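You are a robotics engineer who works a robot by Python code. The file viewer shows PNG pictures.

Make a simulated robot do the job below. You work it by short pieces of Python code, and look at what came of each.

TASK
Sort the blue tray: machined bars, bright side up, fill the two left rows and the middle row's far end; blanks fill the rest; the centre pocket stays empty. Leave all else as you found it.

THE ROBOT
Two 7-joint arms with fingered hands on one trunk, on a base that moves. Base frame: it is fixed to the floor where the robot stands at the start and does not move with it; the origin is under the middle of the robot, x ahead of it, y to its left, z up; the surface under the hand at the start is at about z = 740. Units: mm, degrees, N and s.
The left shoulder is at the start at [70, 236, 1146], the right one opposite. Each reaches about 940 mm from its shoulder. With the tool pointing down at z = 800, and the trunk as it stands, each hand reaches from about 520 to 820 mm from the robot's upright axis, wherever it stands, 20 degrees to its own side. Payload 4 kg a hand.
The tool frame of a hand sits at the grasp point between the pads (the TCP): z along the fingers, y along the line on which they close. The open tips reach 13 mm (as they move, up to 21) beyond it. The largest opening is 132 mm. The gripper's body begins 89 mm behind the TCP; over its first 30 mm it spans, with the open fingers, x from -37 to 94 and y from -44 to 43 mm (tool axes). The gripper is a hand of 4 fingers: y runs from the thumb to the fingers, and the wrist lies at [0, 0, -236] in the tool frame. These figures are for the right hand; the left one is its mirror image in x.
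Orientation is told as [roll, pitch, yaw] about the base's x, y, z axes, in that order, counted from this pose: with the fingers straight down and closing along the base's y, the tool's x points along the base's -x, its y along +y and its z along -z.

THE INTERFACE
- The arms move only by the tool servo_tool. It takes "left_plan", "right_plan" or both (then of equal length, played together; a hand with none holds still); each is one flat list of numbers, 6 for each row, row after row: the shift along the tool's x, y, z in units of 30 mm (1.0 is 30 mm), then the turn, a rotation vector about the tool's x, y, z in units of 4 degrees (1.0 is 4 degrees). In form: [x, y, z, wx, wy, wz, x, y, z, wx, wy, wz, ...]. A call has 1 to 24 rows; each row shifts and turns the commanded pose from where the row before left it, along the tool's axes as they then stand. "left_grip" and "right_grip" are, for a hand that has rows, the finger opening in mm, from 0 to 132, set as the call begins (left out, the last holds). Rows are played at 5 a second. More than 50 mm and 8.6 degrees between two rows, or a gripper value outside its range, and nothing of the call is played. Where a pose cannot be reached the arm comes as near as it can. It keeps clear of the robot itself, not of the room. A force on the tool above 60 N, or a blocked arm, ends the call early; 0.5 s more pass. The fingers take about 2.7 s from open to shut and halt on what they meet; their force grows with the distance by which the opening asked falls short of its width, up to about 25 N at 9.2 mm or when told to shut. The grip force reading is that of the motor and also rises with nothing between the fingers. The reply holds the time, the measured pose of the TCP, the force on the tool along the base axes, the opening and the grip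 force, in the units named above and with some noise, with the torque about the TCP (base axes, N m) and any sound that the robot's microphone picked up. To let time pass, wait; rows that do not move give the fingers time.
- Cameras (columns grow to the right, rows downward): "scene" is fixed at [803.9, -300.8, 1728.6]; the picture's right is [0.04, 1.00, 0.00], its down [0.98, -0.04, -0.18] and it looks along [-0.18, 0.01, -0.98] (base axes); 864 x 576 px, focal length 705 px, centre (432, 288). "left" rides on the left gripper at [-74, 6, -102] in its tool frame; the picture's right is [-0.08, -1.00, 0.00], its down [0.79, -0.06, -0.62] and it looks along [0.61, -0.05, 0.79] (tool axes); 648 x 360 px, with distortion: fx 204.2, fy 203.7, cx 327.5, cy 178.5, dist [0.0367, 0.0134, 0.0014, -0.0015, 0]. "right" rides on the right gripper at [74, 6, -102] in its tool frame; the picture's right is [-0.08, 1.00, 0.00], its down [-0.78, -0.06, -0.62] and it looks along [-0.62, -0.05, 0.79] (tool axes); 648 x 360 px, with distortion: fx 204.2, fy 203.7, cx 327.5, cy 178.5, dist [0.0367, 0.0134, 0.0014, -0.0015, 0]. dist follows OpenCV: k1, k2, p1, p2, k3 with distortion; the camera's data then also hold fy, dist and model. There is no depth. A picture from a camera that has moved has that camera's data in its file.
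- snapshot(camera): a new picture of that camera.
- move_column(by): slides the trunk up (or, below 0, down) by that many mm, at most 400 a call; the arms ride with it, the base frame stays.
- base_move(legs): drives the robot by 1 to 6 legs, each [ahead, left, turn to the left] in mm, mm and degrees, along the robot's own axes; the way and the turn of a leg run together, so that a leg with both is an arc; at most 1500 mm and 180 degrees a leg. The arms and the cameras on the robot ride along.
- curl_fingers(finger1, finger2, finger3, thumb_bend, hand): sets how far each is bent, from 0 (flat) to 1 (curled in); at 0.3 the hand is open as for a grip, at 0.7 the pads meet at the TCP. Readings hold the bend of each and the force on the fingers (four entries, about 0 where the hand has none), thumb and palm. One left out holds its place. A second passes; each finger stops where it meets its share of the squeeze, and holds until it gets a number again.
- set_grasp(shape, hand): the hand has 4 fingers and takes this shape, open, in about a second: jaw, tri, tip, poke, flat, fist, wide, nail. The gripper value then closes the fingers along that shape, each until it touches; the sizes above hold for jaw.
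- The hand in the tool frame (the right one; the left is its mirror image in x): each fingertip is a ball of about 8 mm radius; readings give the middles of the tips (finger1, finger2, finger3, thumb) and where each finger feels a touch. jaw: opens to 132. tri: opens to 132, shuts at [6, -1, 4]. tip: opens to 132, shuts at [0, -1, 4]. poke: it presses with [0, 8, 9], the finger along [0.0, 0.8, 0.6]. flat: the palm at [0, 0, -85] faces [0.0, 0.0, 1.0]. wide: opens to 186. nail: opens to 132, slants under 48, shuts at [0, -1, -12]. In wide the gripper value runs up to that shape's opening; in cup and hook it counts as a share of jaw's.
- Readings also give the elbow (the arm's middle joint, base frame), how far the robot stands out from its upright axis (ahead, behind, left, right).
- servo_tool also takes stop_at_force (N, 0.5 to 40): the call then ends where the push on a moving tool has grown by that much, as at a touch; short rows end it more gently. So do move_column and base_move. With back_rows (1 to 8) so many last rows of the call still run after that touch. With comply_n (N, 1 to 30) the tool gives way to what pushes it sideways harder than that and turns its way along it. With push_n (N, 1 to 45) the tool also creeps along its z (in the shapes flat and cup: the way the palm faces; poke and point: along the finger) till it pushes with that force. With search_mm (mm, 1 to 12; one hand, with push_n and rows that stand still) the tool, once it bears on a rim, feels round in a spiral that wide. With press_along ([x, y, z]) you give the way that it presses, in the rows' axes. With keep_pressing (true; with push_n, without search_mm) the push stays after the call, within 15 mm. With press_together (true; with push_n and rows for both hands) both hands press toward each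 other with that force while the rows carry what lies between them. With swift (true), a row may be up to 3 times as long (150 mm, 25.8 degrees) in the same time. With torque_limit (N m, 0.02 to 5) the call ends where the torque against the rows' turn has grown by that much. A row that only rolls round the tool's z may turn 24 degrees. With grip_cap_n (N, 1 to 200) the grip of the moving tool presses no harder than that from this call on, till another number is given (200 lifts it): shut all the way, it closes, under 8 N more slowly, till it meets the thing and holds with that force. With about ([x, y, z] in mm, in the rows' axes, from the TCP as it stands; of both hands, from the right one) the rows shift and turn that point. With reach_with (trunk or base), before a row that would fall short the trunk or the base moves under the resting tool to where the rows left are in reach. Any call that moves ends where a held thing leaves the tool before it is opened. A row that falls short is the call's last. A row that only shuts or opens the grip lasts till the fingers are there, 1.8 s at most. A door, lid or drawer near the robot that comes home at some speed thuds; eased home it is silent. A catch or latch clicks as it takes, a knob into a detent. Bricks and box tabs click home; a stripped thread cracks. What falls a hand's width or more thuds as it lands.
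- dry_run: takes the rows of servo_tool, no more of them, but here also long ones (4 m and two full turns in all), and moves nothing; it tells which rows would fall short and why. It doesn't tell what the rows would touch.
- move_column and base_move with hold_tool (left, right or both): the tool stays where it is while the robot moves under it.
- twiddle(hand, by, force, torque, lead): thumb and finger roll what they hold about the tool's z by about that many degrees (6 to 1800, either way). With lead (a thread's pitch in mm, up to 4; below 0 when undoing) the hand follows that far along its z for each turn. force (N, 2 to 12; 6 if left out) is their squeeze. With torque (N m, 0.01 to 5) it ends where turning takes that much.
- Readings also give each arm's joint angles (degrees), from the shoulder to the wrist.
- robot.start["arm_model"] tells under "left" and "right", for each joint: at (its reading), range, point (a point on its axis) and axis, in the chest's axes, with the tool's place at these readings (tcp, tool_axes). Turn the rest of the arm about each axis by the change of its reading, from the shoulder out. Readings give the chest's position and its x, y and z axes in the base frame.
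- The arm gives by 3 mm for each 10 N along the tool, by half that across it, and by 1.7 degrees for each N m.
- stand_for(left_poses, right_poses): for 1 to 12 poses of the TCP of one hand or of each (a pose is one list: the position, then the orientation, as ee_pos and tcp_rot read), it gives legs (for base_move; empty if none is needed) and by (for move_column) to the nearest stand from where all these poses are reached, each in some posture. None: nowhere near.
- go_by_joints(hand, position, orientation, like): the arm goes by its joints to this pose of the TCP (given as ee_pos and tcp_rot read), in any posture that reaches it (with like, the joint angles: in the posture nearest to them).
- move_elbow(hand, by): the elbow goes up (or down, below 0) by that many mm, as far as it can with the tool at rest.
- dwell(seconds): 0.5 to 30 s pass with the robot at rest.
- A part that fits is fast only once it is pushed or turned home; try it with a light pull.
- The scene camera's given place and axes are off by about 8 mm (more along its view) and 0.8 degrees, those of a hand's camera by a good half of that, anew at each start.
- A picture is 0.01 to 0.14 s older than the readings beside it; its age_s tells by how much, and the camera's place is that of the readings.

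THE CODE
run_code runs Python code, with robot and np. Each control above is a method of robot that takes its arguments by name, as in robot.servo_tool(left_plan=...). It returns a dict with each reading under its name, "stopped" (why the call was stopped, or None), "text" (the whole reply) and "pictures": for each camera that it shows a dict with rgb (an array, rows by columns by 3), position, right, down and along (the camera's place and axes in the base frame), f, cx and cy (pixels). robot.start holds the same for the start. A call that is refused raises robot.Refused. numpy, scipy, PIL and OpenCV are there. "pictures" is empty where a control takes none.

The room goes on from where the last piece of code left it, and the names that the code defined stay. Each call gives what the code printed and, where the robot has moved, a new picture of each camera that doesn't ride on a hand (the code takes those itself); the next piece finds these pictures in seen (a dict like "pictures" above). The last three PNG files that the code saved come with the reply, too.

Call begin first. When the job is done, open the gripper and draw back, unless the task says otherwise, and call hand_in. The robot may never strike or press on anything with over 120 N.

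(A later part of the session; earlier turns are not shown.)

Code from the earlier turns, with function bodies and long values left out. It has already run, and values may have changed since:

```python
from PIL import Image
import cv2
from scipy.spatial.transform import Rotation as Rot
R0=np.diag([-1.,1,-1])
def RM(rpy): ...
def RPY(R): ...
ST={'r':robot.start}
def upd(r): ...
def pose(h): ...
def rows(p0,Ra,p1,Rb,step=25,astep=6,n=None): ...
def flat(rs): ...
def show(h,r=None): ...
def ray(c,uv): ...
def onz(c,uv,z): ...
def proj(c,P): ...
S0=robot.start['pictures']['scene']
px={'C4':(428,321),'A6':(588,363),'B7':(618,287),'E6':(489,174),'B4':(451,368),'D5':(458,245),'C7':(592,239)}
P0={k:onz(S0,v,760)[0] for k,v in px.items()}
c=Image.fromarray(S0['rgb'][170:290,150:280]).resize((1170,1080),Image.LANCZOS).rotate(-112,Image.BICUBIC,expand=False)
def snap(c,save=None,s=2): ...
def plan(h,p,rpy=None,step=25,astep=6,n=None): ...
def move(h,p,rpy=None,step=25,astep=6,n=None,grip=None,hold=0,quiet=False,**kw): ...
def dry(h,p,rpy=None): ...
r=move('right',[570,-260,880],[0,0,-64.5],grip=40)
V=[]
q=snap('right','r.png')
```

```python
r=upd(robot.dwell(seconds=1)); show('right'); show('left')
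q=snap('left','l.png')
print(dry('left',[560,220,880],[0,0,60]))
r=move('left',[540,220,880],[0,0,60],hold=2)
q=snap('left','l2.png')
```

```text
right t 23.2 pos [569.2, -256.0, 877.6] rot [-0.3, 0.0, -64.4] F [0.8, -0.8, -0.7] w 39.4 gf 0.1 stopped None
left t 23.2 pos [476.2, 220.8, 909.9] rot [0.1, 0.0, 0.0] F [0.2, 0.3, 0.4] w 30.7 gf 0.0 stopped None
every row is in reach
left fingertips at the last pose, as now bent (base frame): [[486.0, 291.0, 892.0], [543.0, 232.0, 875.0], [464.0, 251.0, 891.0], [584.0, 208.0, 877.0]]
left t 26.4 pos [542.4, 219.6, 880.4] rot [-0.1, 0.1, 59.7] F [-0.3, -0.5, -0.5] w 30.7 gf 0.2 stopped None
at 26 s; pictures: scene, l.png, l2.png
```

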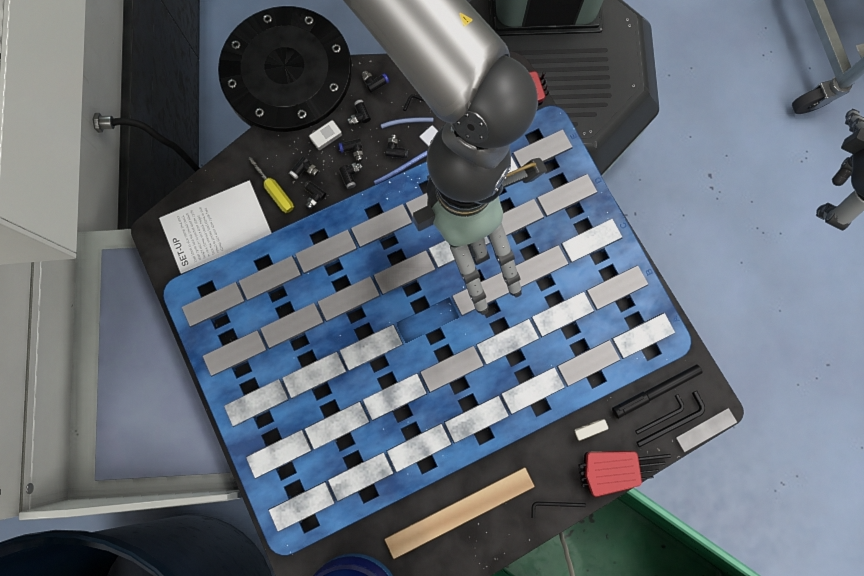

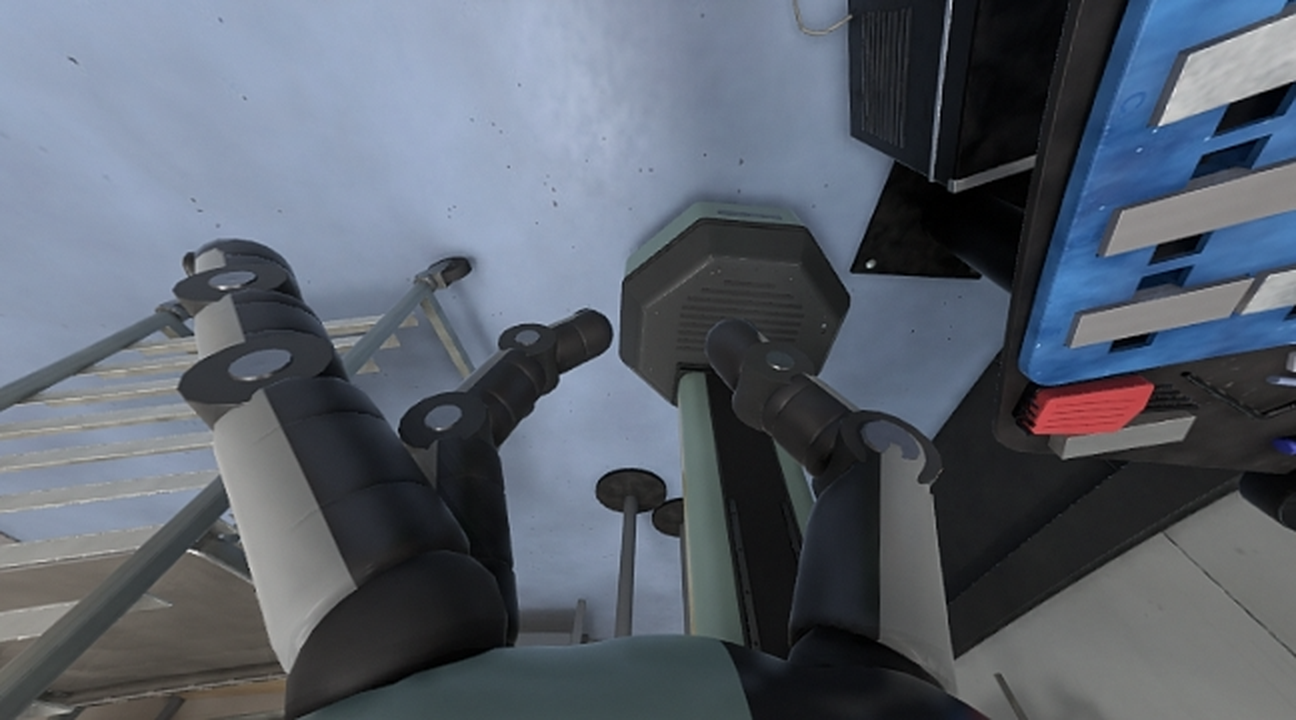

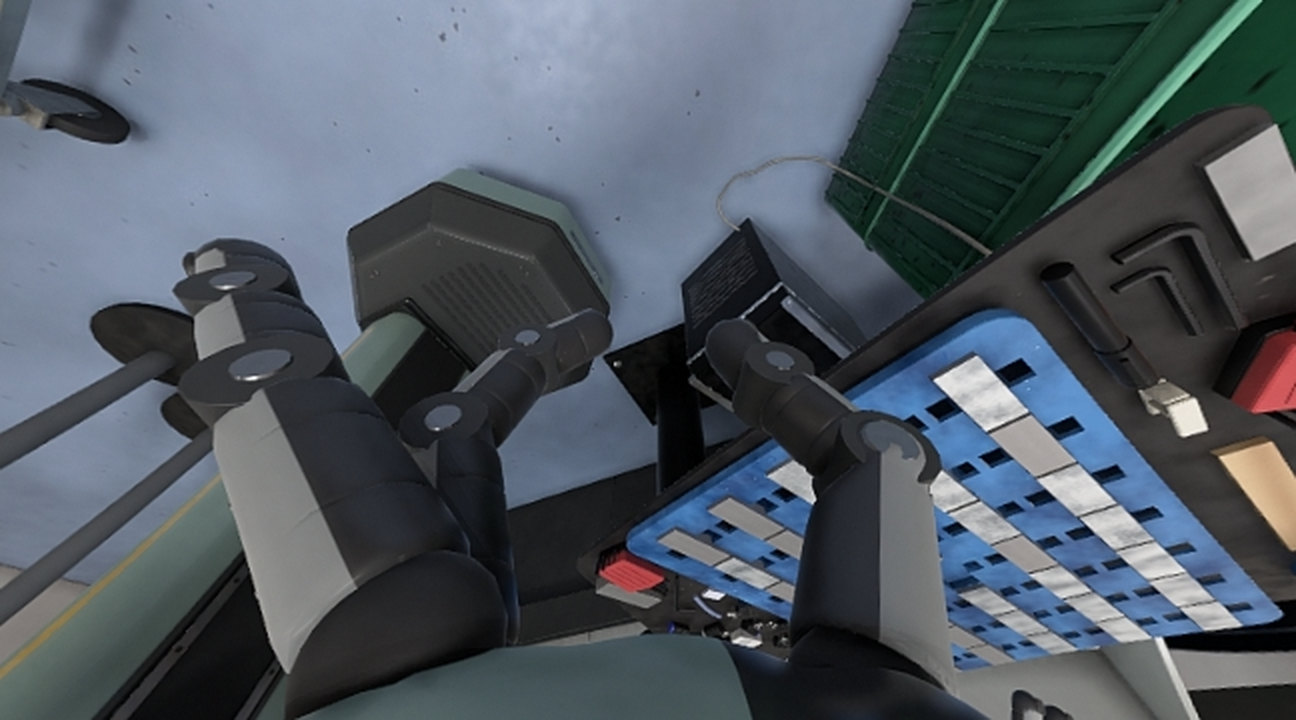

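```python
for n,uv,z in [('plate corner',(604/2,356/2),8),('plate b',(684/2,323/2),8),('plate c',(655/2,424/2),8),('box',(748/2,218/2),0),('box',(682/2,286/2),0),('base',(466/2,169/2),40),('base',(563/2,205/2),40),('base',(608/2,275/2),40),('bin',(825/2,195/2),0)]:
    print(n,onz(q,uv,z).round(0))
for uv in [(560,50),(520,52),(541,72),(570,108)]: print(onz(S0,uv,740).round(0))
print(ST['r']['right_joint angles'])
print(robot.stand_for(right_poses=[[float(P0[k][0]+10),float(P0[k][1]+5),z,0,0,-64.5] for k in ['A6','B4','B7','E6'] for z in [750,830]])['text'])
```

```text
plate corner [[ 104. -333.    8.]]
plate b [[ 369. -330.    8.]]
plate c [[ 111. -672.    8.]]
box [[ 626. -125.    0.]]
box [[ 410. -223.    0.]]
base [[114. 252.  40.]]
base [[257. 103.  40.]]
base [[261. -92.  40.]]
bin [[ 801. -153.    0.]]
[[269. -86. 740.]]
[[ 270. -147.  740.]]
[[ 304. -118.  740.]]
[[363. -78. 740.]]
[117.1, 36.5, -124.0, 94.2, -71.4, 20.1, 119.0]
legs: [[150.0, 75.0, 0.0]]
by: 0.0
at 26 s; pictures: scene
```

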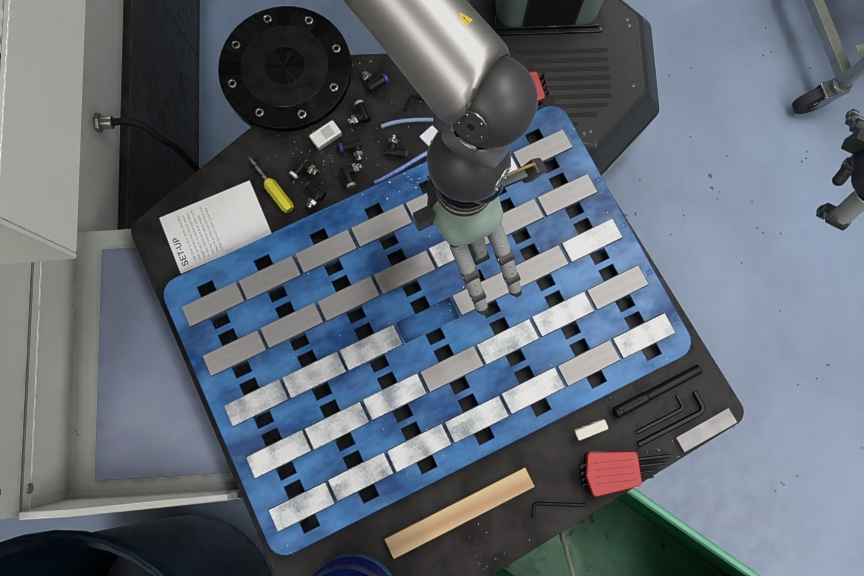

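```python
r=move('left',[440,230,920],[0,0,30],hold=1)
r=upd(robot.base_move(legs=[[90,60,0]])); print(r['text'])
for k in P0:
    print(k,dry('right',[*P0[k][:2],755],[0,0,-64.5]).split('\n')[0])
```

```text
left t 28.1 pos [441.4, 231.2, 918.3] rot [-0.2, 0.0, 30.1] F [0.0, -0.1, -0.1] w 30.7 gf 0.1 stopped None
clock: 29.9
left_ee_pos: [530.4, 289.9, 918.5]
left_tcp_rot: [-0.2, 0.0, 30.1]
left_contact_force: [-0.1, 0.2, 0.6]
left_moment: [0.0, -0.04, -0.01]
left_gripper_width: 30.7
left_gripper_force: 0.1
left_shape: tip
left_bend: [0.01, 0.61, 0.02, 0.6]
left_finger forces: [0.0, 0.0, 0.1, 0.1, 0.0, 0.0]
left_fingertips: [[-23.0, 103.3, -12.0], [-0.1, 23.3, 5.5], [23.1, 101.4, -11.0], [0.6, -24.2, 2.8]]
left_joint angles: [128.2, 46.4, -120.9, 124.8, -73.9, 19.6, -75.6]
left_elbow: [372.0, 526.4, 1292.7]
right_ee_pos: [659.4, -196.4, 879.2]
right_tcp_rot: [-0.3, 0.0, -64.4]
right_contact_force: [-0.2, 1.1, -0.4]
right_moment: [0.01, -0.01, 0.03]
right_gripper_width: 39.4
right_gripper_force: 0.0
right_shape: tip
right_bend: [0.01, 0.58, 0.01, 0.58]
right_finger forces: [0.0, 0.0, 0.0, 0.0, 0.0, 0.1]
right_fingertips: [[23.4, 103.3, -11.7], [0.1, 28.8, 5.7], [-23.0, 103.1, -11.3], [0.7, -29.8, 3.0]]
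right_joint angles: [117.0, 36.4, -124.0, 94.2, -71.3, 20.0, 119.0]
right_elbow: [431.9, -362.4, 1266.2]
trunk travel left (down, up): [-625.0, 315.0]
robot x, y, heading: [89.8, 59.9, -0.1]
stands out: [685.0, 288.0, 547.0, 505.0]
chest position: [94.2, 59.3, 1145.4]
chest axes: [[1.0, -0.0007, -0.0033], [0.0007, 1.0, 0.0], [0.0033, 0.0, 1.0]]
C4 every row is in reach
A6 every row is in reach
B7 every row is in reach
E6 every row is in reach
B4 every row is in reach
D5 every row is in reach
C7 every row is in reach
at 30 s; pictures: scene
```

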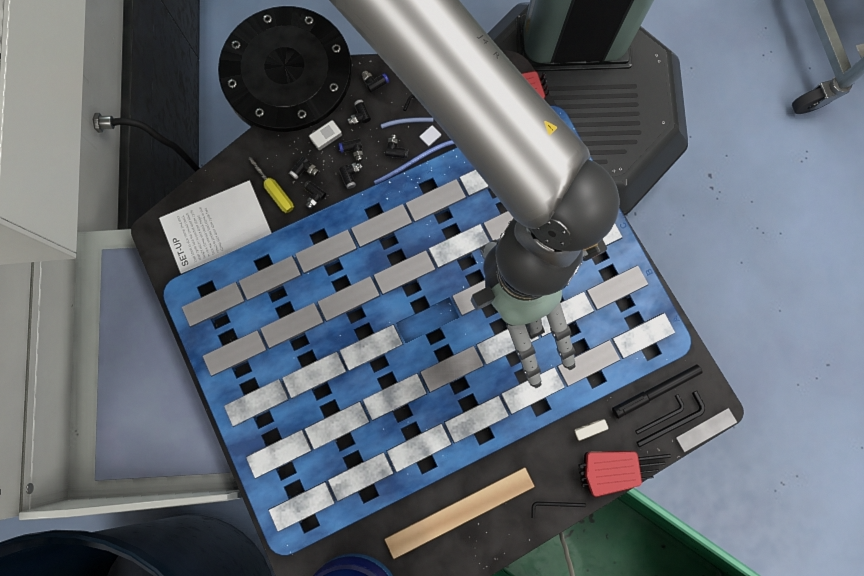

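```python
V=[]
def view(save=None):
    r=robot.snapshot(camera='right'); q=r['pictures']['right']
    upd(r)
    if save: Image.fromarray(q['rgb']).resize((1296,720),Image.LANCZOS).save(save)
    return q,pose('right')
r=robot.snapshot(camera='right'); print(r.keys())
for i,(p,rpy) in enumerate([([660,-200,880],[0,0,-64.5]),([677,-300,830],[0,0,-64.5]),([677,-300,810],[0,0,-64.5]),([640,-250,830],[0,0,-30]),([600,-250,830],[0,0,10]),([600,-200,830],[0,0,-90]),([700,-130,820],[0,0,-64.5]),([500,-200,820],[0,0,-64.5])]):
    move('right',p,rpy,hold=4)
    V.append(view({2:'a.png',4:'b.png',6:'c.png'}.get(i)))
    print(V[-1][0]['position'],V[-1][1][0])
```

```text
dict_keys(['stopped', 'text', 'taken', 'pictures'])
right t 31.5 pos [658.3, -201.8, 879.0] rot [-0.3, 0.0, -64.4] F [-1.1, -0.5, 1.1] w 39.4 gf 0.1 stopped None
[ 633.4 -132.2  981. ] [ 658.3 -201.8  879. ]
right t 33.4 pos [677.3, -298.8, 833.1] rot [0.1, -0.2, -64.4] F [-0.5, 0.5, -0.6] w 39.4 gf 0.1 stopped None
[ 649.5 -228.2  933.3] [ 677.3 -298.8  833.1]
right t 34.5 pos [674.9, -302.0, 809.7] rot [0.3, 0.3, -65.0] F [-0.5, 0.3, -0.4] w 39.4 gf 0.1 stopped None
[ 650.2 -232.3  910.6] [ 674.9 -302.   809.7]
right t 36.6 pos [641.0, -247.4, 827.1] rot [0.0, -0.1, -29.6] F [-0.2, -0.4, -0.4] w 39.4 gf 0.0 stopped None
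[ 579.5 -205.2  929.2] [ 641.  -247.4  827.1]
right t 38.9 pos [601.0, -252.2, 830.2] rot [0.1, 0.0, 9.8] F [0.0, -0.1, -0.4] w 39.4 gf 0.0 stopped None
[ 527.9 -258.1  932.7] [ 601.  -252.2  830.2]
right t 43.2 pos [600.9, -201.0, 829.9] rot [-0.1, -0.2, -90.0] F [0.0, 0.3, -0.3] w 39.4 gf 0.1 stopped None
[ 607.4 -125.3  931.5] [ 600.9 -201.   829.9]
right t 45.1 pos [698.8, -128.0, 820.6] rot [0.4, 0.1, -64.4] F [0.1, -0.5, -0.2] w 39.4 gf 0.1 stopped None
[672.5 -60.5 921.1] [ 698.8 -128.   820.6]
right t 47.8 pos [497.2, -199.7, 820.7] rot [-0.1, -0.1, -64.4] F [-0.2, 0.5, -0.4] w 39.4 gf 0.1 stopped None
[ 471.5 -129.9  922. ] [ 497.2 -199.7  820.7]
at 48 s; pictures: scene, a.png, b.png, c.png
```

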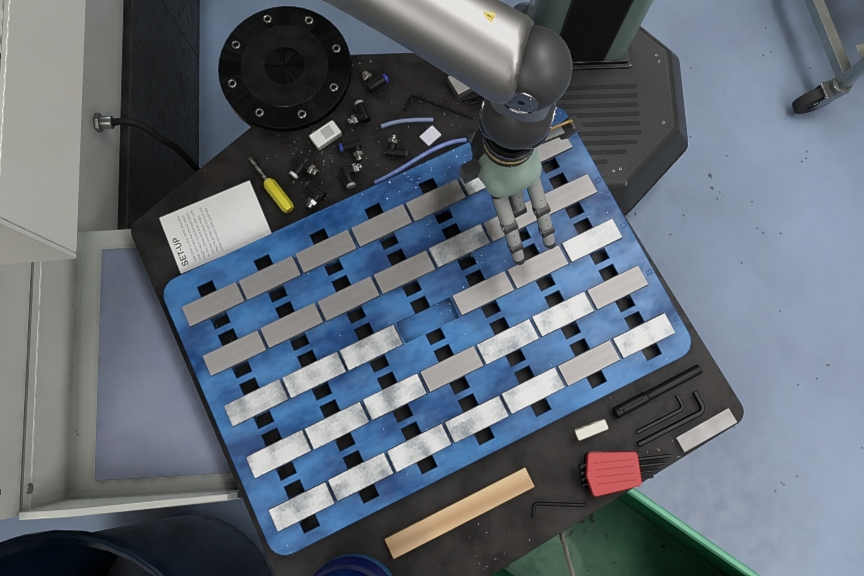

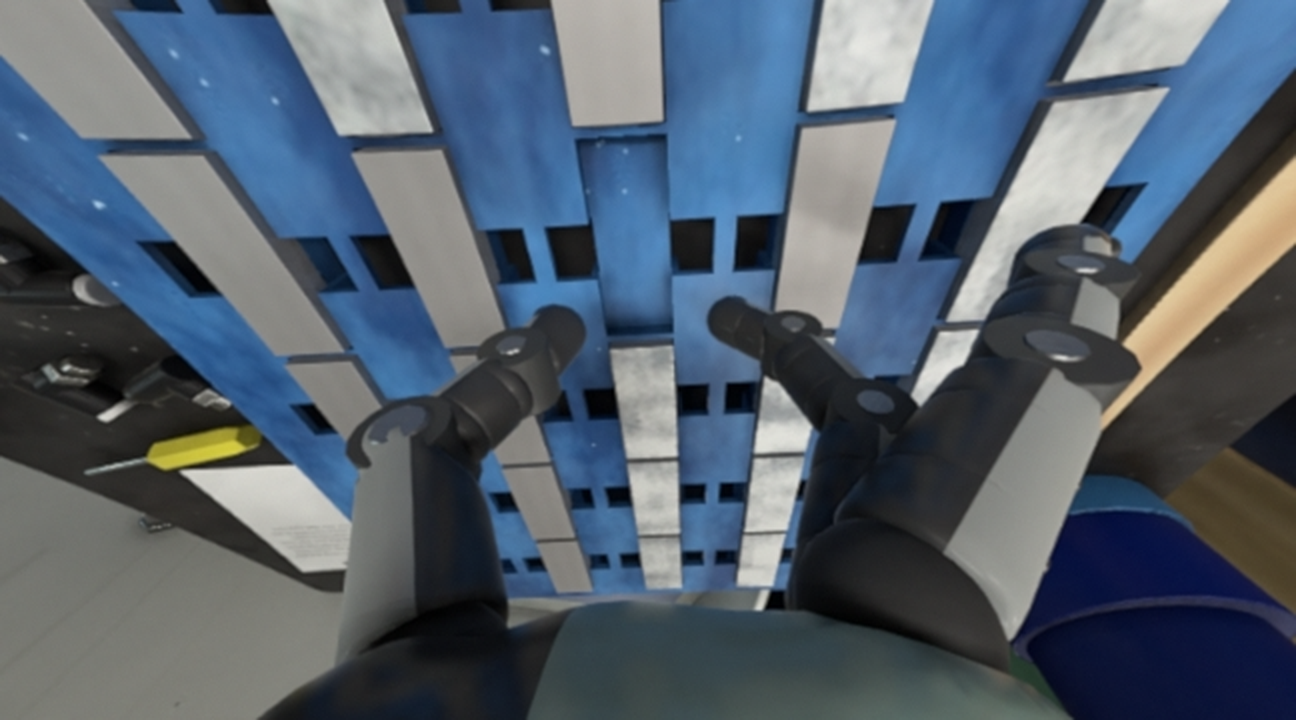

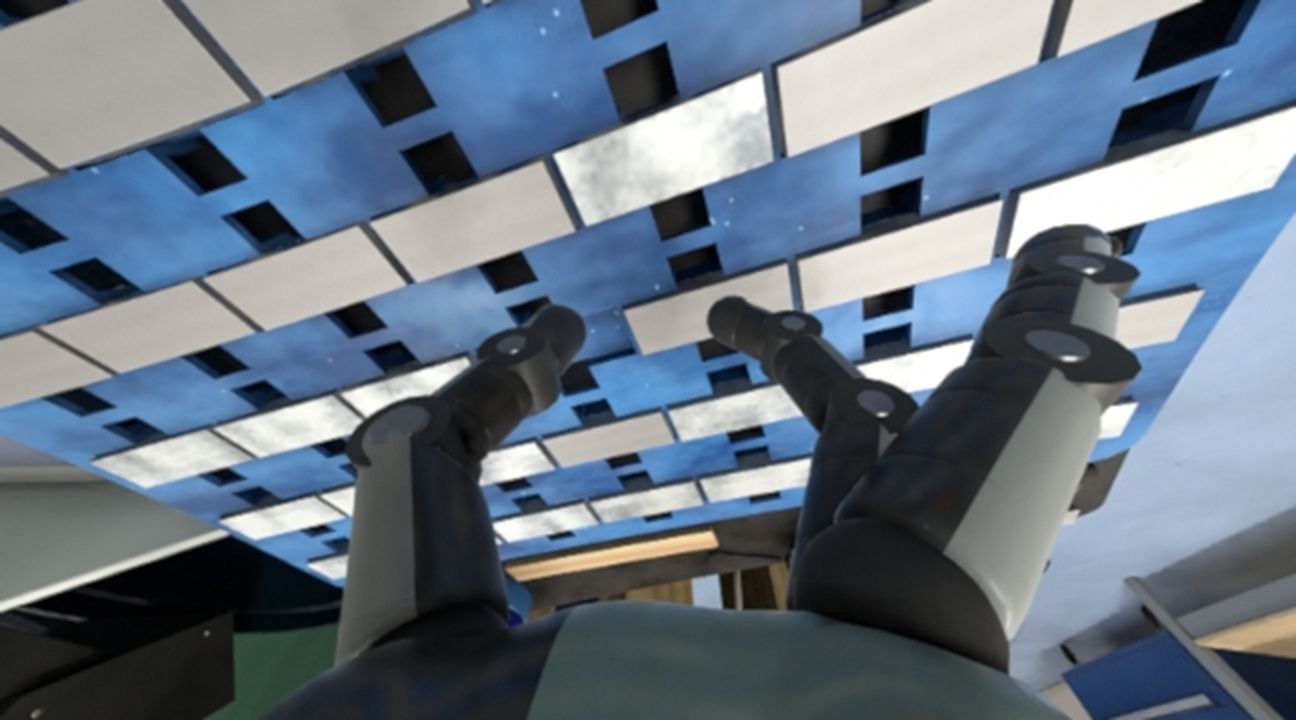

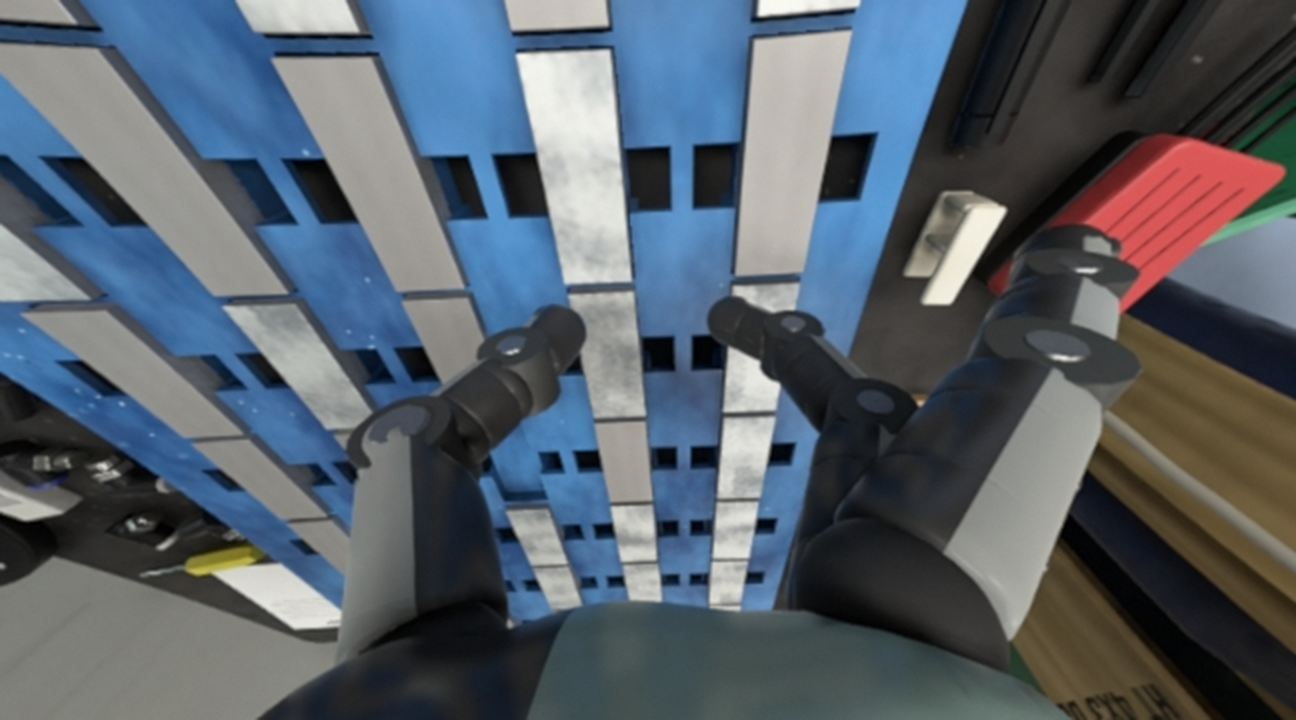

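```python
from scipy.optimize import least_squares
from scipy.ndimage import map_coordinates, gaussian_filter
ROW={'A':2,'B':1,'C':0,'D':-1,'E':-2}
ALL=[r+str(c) for r in 'ABCDE' for c in range(1,8)]
def axes(yaw):
    R=RM([0,0,yaw]); return R[:,0],R[:,1]
def T2W(g,uvz):
    # g: x,y,z(top of bars),yaw,pu,pv,L,W
    u,v=axes(g[3]); a=np.atleast_2d(uvz)
    return np.array([g[0],g[1],g[2]])+a[:,:1]*u+a[:,1:2]*v+a[:,2:3]*np.array([0,0,1.])
def cen(g,k): return np.array([(int(k[1])-4)*g[4],ROW[k[0]]*g[5],0])
# edge samples: (su,sv, nu,nv)
ES=[(s,e,0,e) for e in (-1,1) for s in (-.85,-.7,-.55,-.4,.4,.55,.7,.85)]+[(e,s,e,0) for e in (-1,1) for s in (-.6,-.3,0,.3,.6)]
ES=np.array(ES,float)
def epts(g,k):
    return cen(g,k)+np.c_[ES[:,0]*g[6]/2,ES[:,1]*g[7]/2,np.zeros(len(ES))]
def findedges(img,c,P,N,rng,mask=None,thr=12):
    # P world pts, N outward world normals; returns px of the strongest fall in red, unit normal in image
    a=proj(c,P); T=np.cross(N,[0,0,1.]); t=proj(c,P+T)-a; t/=np.linalg.norm(t,axis=1,keepdims=True)
    n=np.c_[-t[:,1],t[:,0]]; n*=np.sign(((proj(c,P+N)-a)*n).sum(1))[:,None]
    s=np.arange(-rng-1,rng+1.01,0.25)
    pts=a[:,None,:]+s[None,:,None]*n[:,None,:]
    val=sum(map_coordinates(img,[pts[...,1]+d*t[:,None,1],pts[...,0]+d*t[:,None,0]],order=3,mode='nearest') for d in (-1,0,1))/3
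    gr=-(val[:,4:]-val[:,:-4]); ss=s[2:-2]
    i=gr.argmax(1); ok=(i>0)&(i<len(ss)-1); i=np.clip(i,1,len(ss)-2); ar=np.arange(len(a))
    y0,y1,y2=gr[ar,i-1],gr[ar,i],gr[ar,i+1]
    off=ss[i]+0.25*0.5*(y0-y2)/(y0-2*y1+y2-1e-9)
    H,W=img.shape
    ok&=(y1>thr)&(a[:,0]>6)&(a[:,0]<W-7)&(a[:,1]>6)&(a[:,1]<H-7)&((P-c['position'])@c['along']>20)
    if mask is not None:
        ok&=~mask[np.clip(a[:,1].astype(int),0,H-1),np.clip(a[:,0].astype(int),0,W-1)]
    return a+off[:,None]*n,n,ok
occ=[k for k in ALL if k!='C4']
img=gaussian_filter(S0['rgb'][...,0].astype(float),0.4)
# initial from clicked centres
ks=[k for k in px if k!='C4']
g=least_squares(lambda x:np.concatenate([T2W([x[0],x[1],760,x[2],x[3],x[4]],cen([0,0,0,0,x[3],x[4]],k))[0]-P0[k] for k in ks]),[677,-301,-64.5,85,72]).x
g=np.array([g[0],g[1],760,g[2],g[3],g[4],80,27]); print(g)
def normals(g):
    u,v=axes(g[3]); return ES[:,2:3]*u+ES[:,3:4]*v
def camx(c,d):
    c=dict(c); R=Rot.from_rotvec(np.radians(d)).as_matrix()
    for k in ['right','down','along']: c[k]=R@c[k]
    return c
tilt=np.zeros(2)
for rng in [4,3,2,1.5]:
    cs=camx(S0,[*tilt,0])
    obs=[(k,)+findedges(img,cs,T2W(g,epts(g,k)),normals(g),rng) for k in occ if k!='E7']
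    def res(x):
        gg=np.r_[x[:2],760,x[2:7]]; cs=camx(S0,[x[7],x[8],0])
        return np.concatenate([((proj(cs,T2W(gg,epts(gg,k)))-e)*n).sum(1)[ok] for k,e,n,ok in obs])
    s=least_squares(res,np.r_[g[:2],g[3:],tilt],loss='soft_l1',f_scale=0.3); x=s.x
    g=np.r_[x[:2],760,x[2:7]]; tilt=x[7:]
    print(g.round(2),tilt.round(2),np.std(s.fun),len(s.fun))
gS=g.copy(); SC=camx(S0,[*tilt,0])
```

```text
[ 675.15698831 -303.44631508  760.          -66.19622628   86.54090639
   75.35161498   80.           27.        ]
[ 668.25 -298.51  760.    -66.14   86.33   75.33   81.42   29.99] [0.23 0.39] 0.20110639530808813 858
[ 668.26 -298.51  760.    -66.14   86.33   75.32   81.42   29.98] [0.23 0.39] 0.2005106794701777 858
[ 668.26 -298.51  760.    -66.14   86.33   75.32   81.42   29.98] [0.23 0.39] 0.2004949822772615 858
[ 668.26 -298.51  760.    -66.14   86.33   75.32   81.42   29.98] [0.23 0.39] 0.20049501376271972 858
at 48 s; pictures: none, as the robot has not moved
```

```python
def mkmask(extra=None):
    m=np.zeros((360,648),np.uint8)
    for poly in [[(250,720),(320,640),(335,420),(380,380),(440,365),(470,320),(540,290),(600,300),(640,330),(600,400),(500,480),(525,600),(775,590),(800,440),(690,370),(660,320),(720,280),(830,295),(880,360),(960,330),(1000,230),(1080,210),(1160,260),(1160,400),(1050,650),(1100,720)]]:
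        cv2.fillPoly(m,[(np.array(poly)/2).astype(np.int32)],1)
    if extra is not None: cv2.fillPoly(m,[np.array(extra).astype(np.int32)],1)
    return m>0
MASK=mkmask()
def cam6(c,d):
    # perturb a camera in its own axes: d = 3 shifts (mm), 3 turns (deg)
    c=dict(c); B=np.c_[c['right'],c['down'],c['along']]
    B2=B@Rot.from_rotvec(np.radians(d[3:6])).as_matrix()
    c['position']=c['position']+B@np.array(d[:3]); c['right'],c['down'],c['along']=B2.T
    return c
def observe(q,c,g,occ,rng,mask,maxd=330):
    img=gaussian_filter(q['rgb'][...,0].astype(float),0.5)
    L=np.concatenate([epts(g,k) for k in occ]); N=np.tile(normals(g),(len(occ),1))
    idx=np.array([(i,j) for i in range(len(occ)) for j in range(len(ES))])
    P=T2W(g,L); keep=(np.linalg.norm(P-c['position'],axis=1)<maxd)&((P-c['position'])@c['along']>30)
    L,N,P,idx=L[keep],N[keep],P[keep],idx[keep]
    e,n,ok=findedges(img,c,P,N,rng,mask,thr=10)
    return dict(L=L[ok],e=e[ok],n=n[ok],k=[occ[i] for i in idx[ok,0]],j=idx[ok,1])
def fitview(q,g,occ,d0=np.zeros(6),rngs=(10,7,4,2.5,2),mask=None):
    d=np.array(d0,float); mask=MASK if mask is None else mask
    for rng in rngs:
        o=observe(q,cam6(q,d),g,occ,rng,mask)
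        P=T2W(g,o['L'])
        s=least_squares(lambda d:((proj(cam6(q,d),P)-o['e'])*o['n']).sum(1),d,loss='cauchy',f_scale=max(0.4,rng/5)); d=s.x
    return d,o,s.fun
def overlay(q,c,g,name,ks=ALL,s=2):
    im=cv2.resize(q['rgb'],None,fx=s,fy=s,interpolation=cv2.INTER_CUBIC).copy()
    for k in ks:
        C=cen(g,k); pts=[]
        cs=[(-1,-1),(1,-1),(1,1),(-1,1),(-1,-1)]
        for a,b in zip(cs[:-1],cs[1:]):
            for t in np.linspace(0,1,6): pts.append(C+[(a[0]+(b[0]-a[0])*t)*g[6]/2,(a[1]+(b[1]-a[1])*t)*g[7]/2,0])
        P=T2W(g,pts)
        if ((P-c['position'])@c['along']).min()<30: continue
        p=(proj(c,P)+.5)*s-.5
        if np.abs(p).max()>3000: continue
        cv2.polylines(im,[(p*16).astype(np.int32)],False,(255,0,0),1,cv2.LINE_AA,4)
    Image.fromarray(im).save(name)
g=gS.copy(); g[:2]=[672,-300]
overlay(V[2][0],V[2][0],g,'a.png'); overlay(V[4][0],V[4][0],g,'b.png');overlay(V[0][0],V[0][0],g,'c.png')
```

```text
at 48 s; pictures: a.png, b.png, c.png
```

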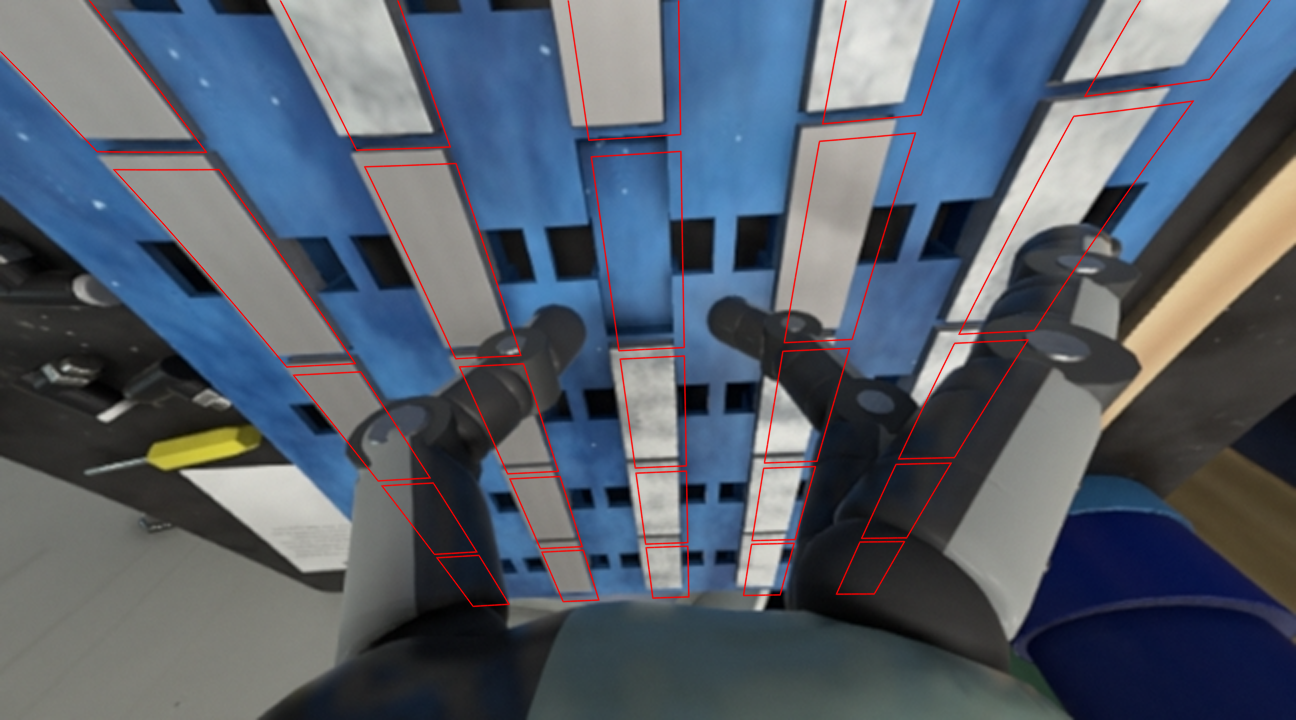

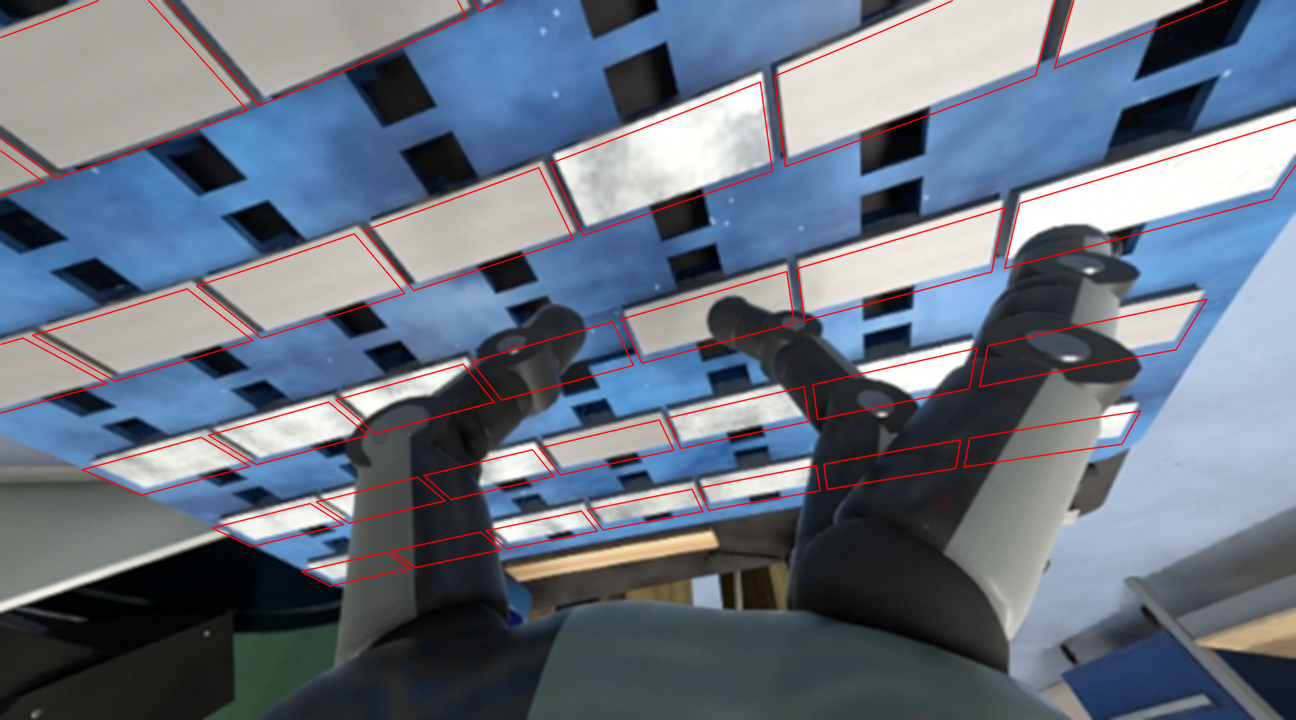

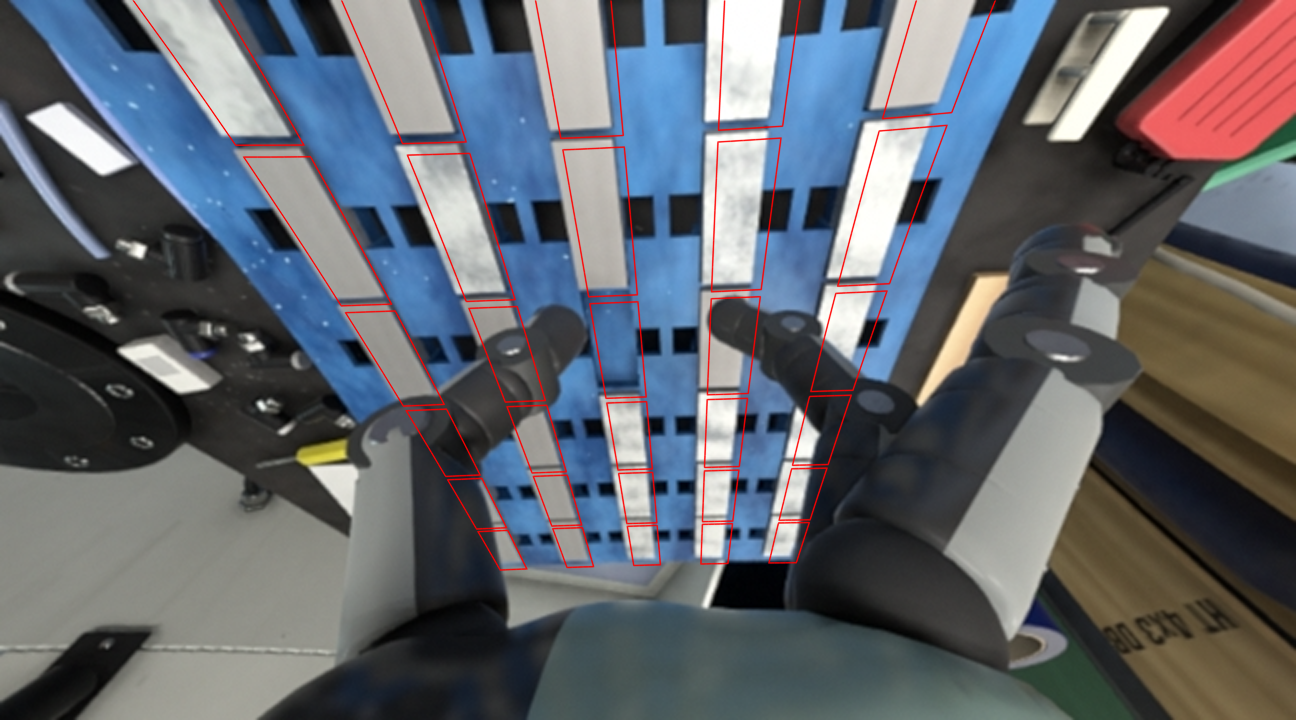

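```python
u_,v_=axes(g[3]); g=gS.copy(); g[:2]=np.array([672,-300])+4*u_[:2]-4.5*v_[:2]; g[2]=759
OB=[]
for q,ps in V:
    d,o,f=fitview(q,g,occ,rngs=(5,4,3,2,2)); OB.append(o); print(d.round(2),len(f),np.median(np.abs(f)).round(2),np.std(f).round(2))
def bundle(Vs,OB,g,m0=np.zeros(6),sp=0.5,sr=0.12):
    n=len(Vs)
    def un(x):
        gg=g.copy(); gg[:4]=x[:4]; sc=x[4]; gg[4:]=g[4:]*sc; return gg,sc,x[5:11],x[11:].reshape(n,6)
    def res(x):
        gg,sc,m,dd=un(x); out=[]
        for (q,ps),o,d in zip(Vs,OB,dd):
            r=((proj(cam6(q,m+d),T2W(gg,o['L']*sc))-o['e'])*o['n']).sum(1)
            out.append(r/np.sqrt(1+(r/0.7)**2)/0.6)
        out.append((dd/np.r_[[sp]*3,[sr]*3]).ravel()); out.append(m/np.r_[[4]*3,[.6]*3])
        return np.concatenate(out)
    s=least_squares(res,np.r_[g[:4],1,m0,np.zeros(6*n)],x_scale='jac')
    cov=np.linalg.inv(s.jac.T@s.jac); print('sd',np.sqrt(np.diag(cov))[:11].round(3))
    return un(s.x)
g1,sc,M,dd=bundle(V,OB,g)
np.set_printoptions(suppress=True,linewidth=160)
print(g1.round(2),sc,M.round(2)); print(dd.round(2))
overlay(V[2][0],cam6(V[2][0],M+dd[2]),g1,'a.png',s=3)
```

```text
[ 1.27 -0.31 -3.11 -0.36 -0.03  0.07] 240 0.23 0.31
[ 1.18  1.72 -1.99 -0.23  0.13  0.05] 239 0.14 0.31
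[ 0.74  0.65 -2.69 -0.24 -0.04  0.04] 249 0.19 0.34
[ 1.2  -0.63 -3.27 -0.3   0.25  0.09] 268 0.16 0.27
[ 1.14 -2.2  -3.99 -0.36  0.05  0.12] 281 0.21 0.3
[ 0.08  0.62 -2.12 -0.41  0.18  0.16] 262 0.2 0.37
[ 1.72 -0.5  -3.66 -0.27  0.06  0.1 ] 266 0.17 0.29
[ 0.2   0.07 -2.86 -0.48  0.08  0.13] 204 0.2 0.37
sd [4.270e-01 4.270e-01 4.017e+00 1.320e-01 2.000e-03 4.580e-01 2.492e+00
 3.150e+00 4.800e-02 9.300e-02 1.110e-01]
[ 667.45 -296.62  758.01  -66.28   85.61   74.7    80.74   29.73] 0.9916812631864916 [ 2.85 -1.1  -0.66 -0.32 -0.    0.21]
[[ 0.01 -0.33  0.09  0.03 -0.07 -0.01]
 [ 0.1   0.69  0.29  0.01  0.04 -0.05]
 [-0.41 -0.08 -0.45  0.07 -0.11 -0.05]
 [ 0.4  -0.07  0.07  0.02  0.15 -0.01]
 [-0.33 -0.45  0.21 -0.   -0.05  0.02]
 [-0.52 -0.02  0.18 -0.06  0.05  0.05]
 [ 0.27 -0.05 -0.47  0.05 -0.02  0.01]
 [ 0.52  0.28  0.06 -0.13  0.01  0.04]]
at 48 s; pictures: a.png
```

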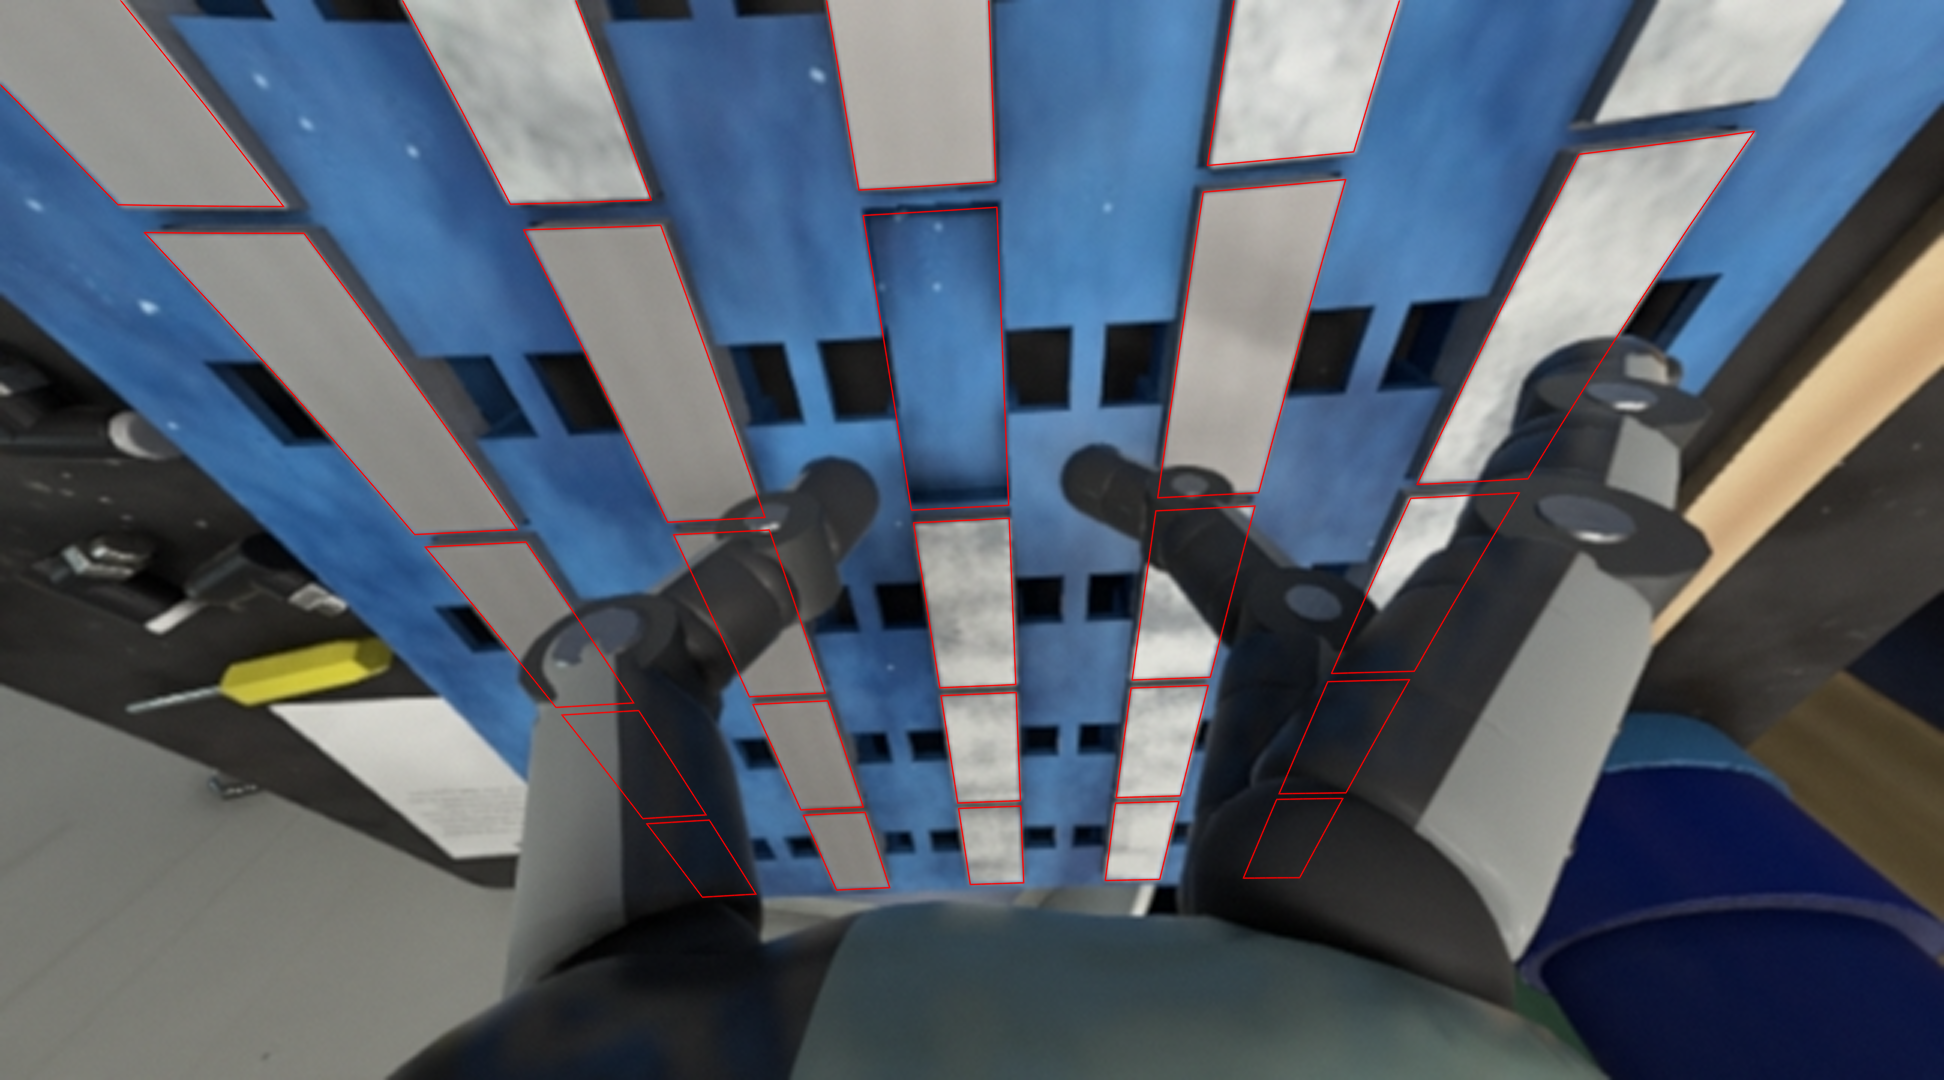

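```python
G=g1.copy()
CV=[cam6(q,M+d) for (q,ps),d in zip(V,dd)]
NS=np.array([(e,s*f,-e,0) for e in (-1,1) for s in (-1,1) for f in (.68,.78,.88)]+[(f,s,0,-s) for s in (-1,1) for f in (-.5,0,.5)],float)
def npts(x,k): return cen(G,k)+np.c_[NS[:,0]*x[0],NS[:,1]*x[1],np.full(len(NS),x[2])]
x=np.array([10.5,34,-3.]); u_,v_=axes(G[3]); Nn=NS[:,2:3]*u_+NS[:,3:4]*v_
for rng in [3,2,1.5]:
    ob=[]
    for c in CV:
        im=gaussian_filter(c['rgb'][...,2].astype(float),0.5)
        for k in ALL:
            P=T2W(G,npts(x,k))
            if np.linalg.norm(P[0]-c['position'])>250 or ((P-c['position'])@c['along']).min()<30: continue
            e,n,ok=findedges(im,c,P,Nn,rng,MASK,thr=20); ob.append((c,k,e,n,ok))
    s=least_squares(lambda x:np.concatenate([((proj(c,T2W(G,npts(x,k)))-e)*n).sum(1)[ok] for c,k,e,n,ok in ob]),x,loss='cauchy',f_scale=0.4); x=s.x
    print(x.round(2),len(s.fun),np.median(np.abs(s.fun)))
NOTCH=x
def rect(c,k,z,hu=55,hv=45,s=8,g=None):
    g=G if g is None else g
    uu,vv=np.meshgrid(np.arange(hu,-hu,-1/s),np.arange(-hv,hv,1/s),indexing='ij')
    P=T2W(g,cen(g,k)+np.c_[uu.ravel(),vv.ravel(),np.full(uu.size,z)]); p=proj(c,P).reshape(*uu.shape,2).astype(np.float32)
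    return cv2.remap(c['rgb'],p[...,0],p[...,1],cv2.INTER_CUBIC)
def grid(im,hu=55,hv=45,s=8):
    im=im.copy()
    for u in range(-50,51,10):
        for v in range(-40,41,10): cv2.circle(im,(int((v+hv)*s),int((hu-u)*s)),2,(255,0,0),-1)
    return im
Image.fromarray(np.hstack([grid(rect(CV[2],'C4',x[2])),grid(rect(CV[3],'C4',x[2]))])).save('a.png')
```

```text
[11.62 33.04 -4.21] 658 0.1609987303102801
[11.62 33.04 -4.22] 665 0.16703545694952238
[11.62 33.04 -4.22] 665 0.167217243179221
at 48 s; pictures: a.png
```

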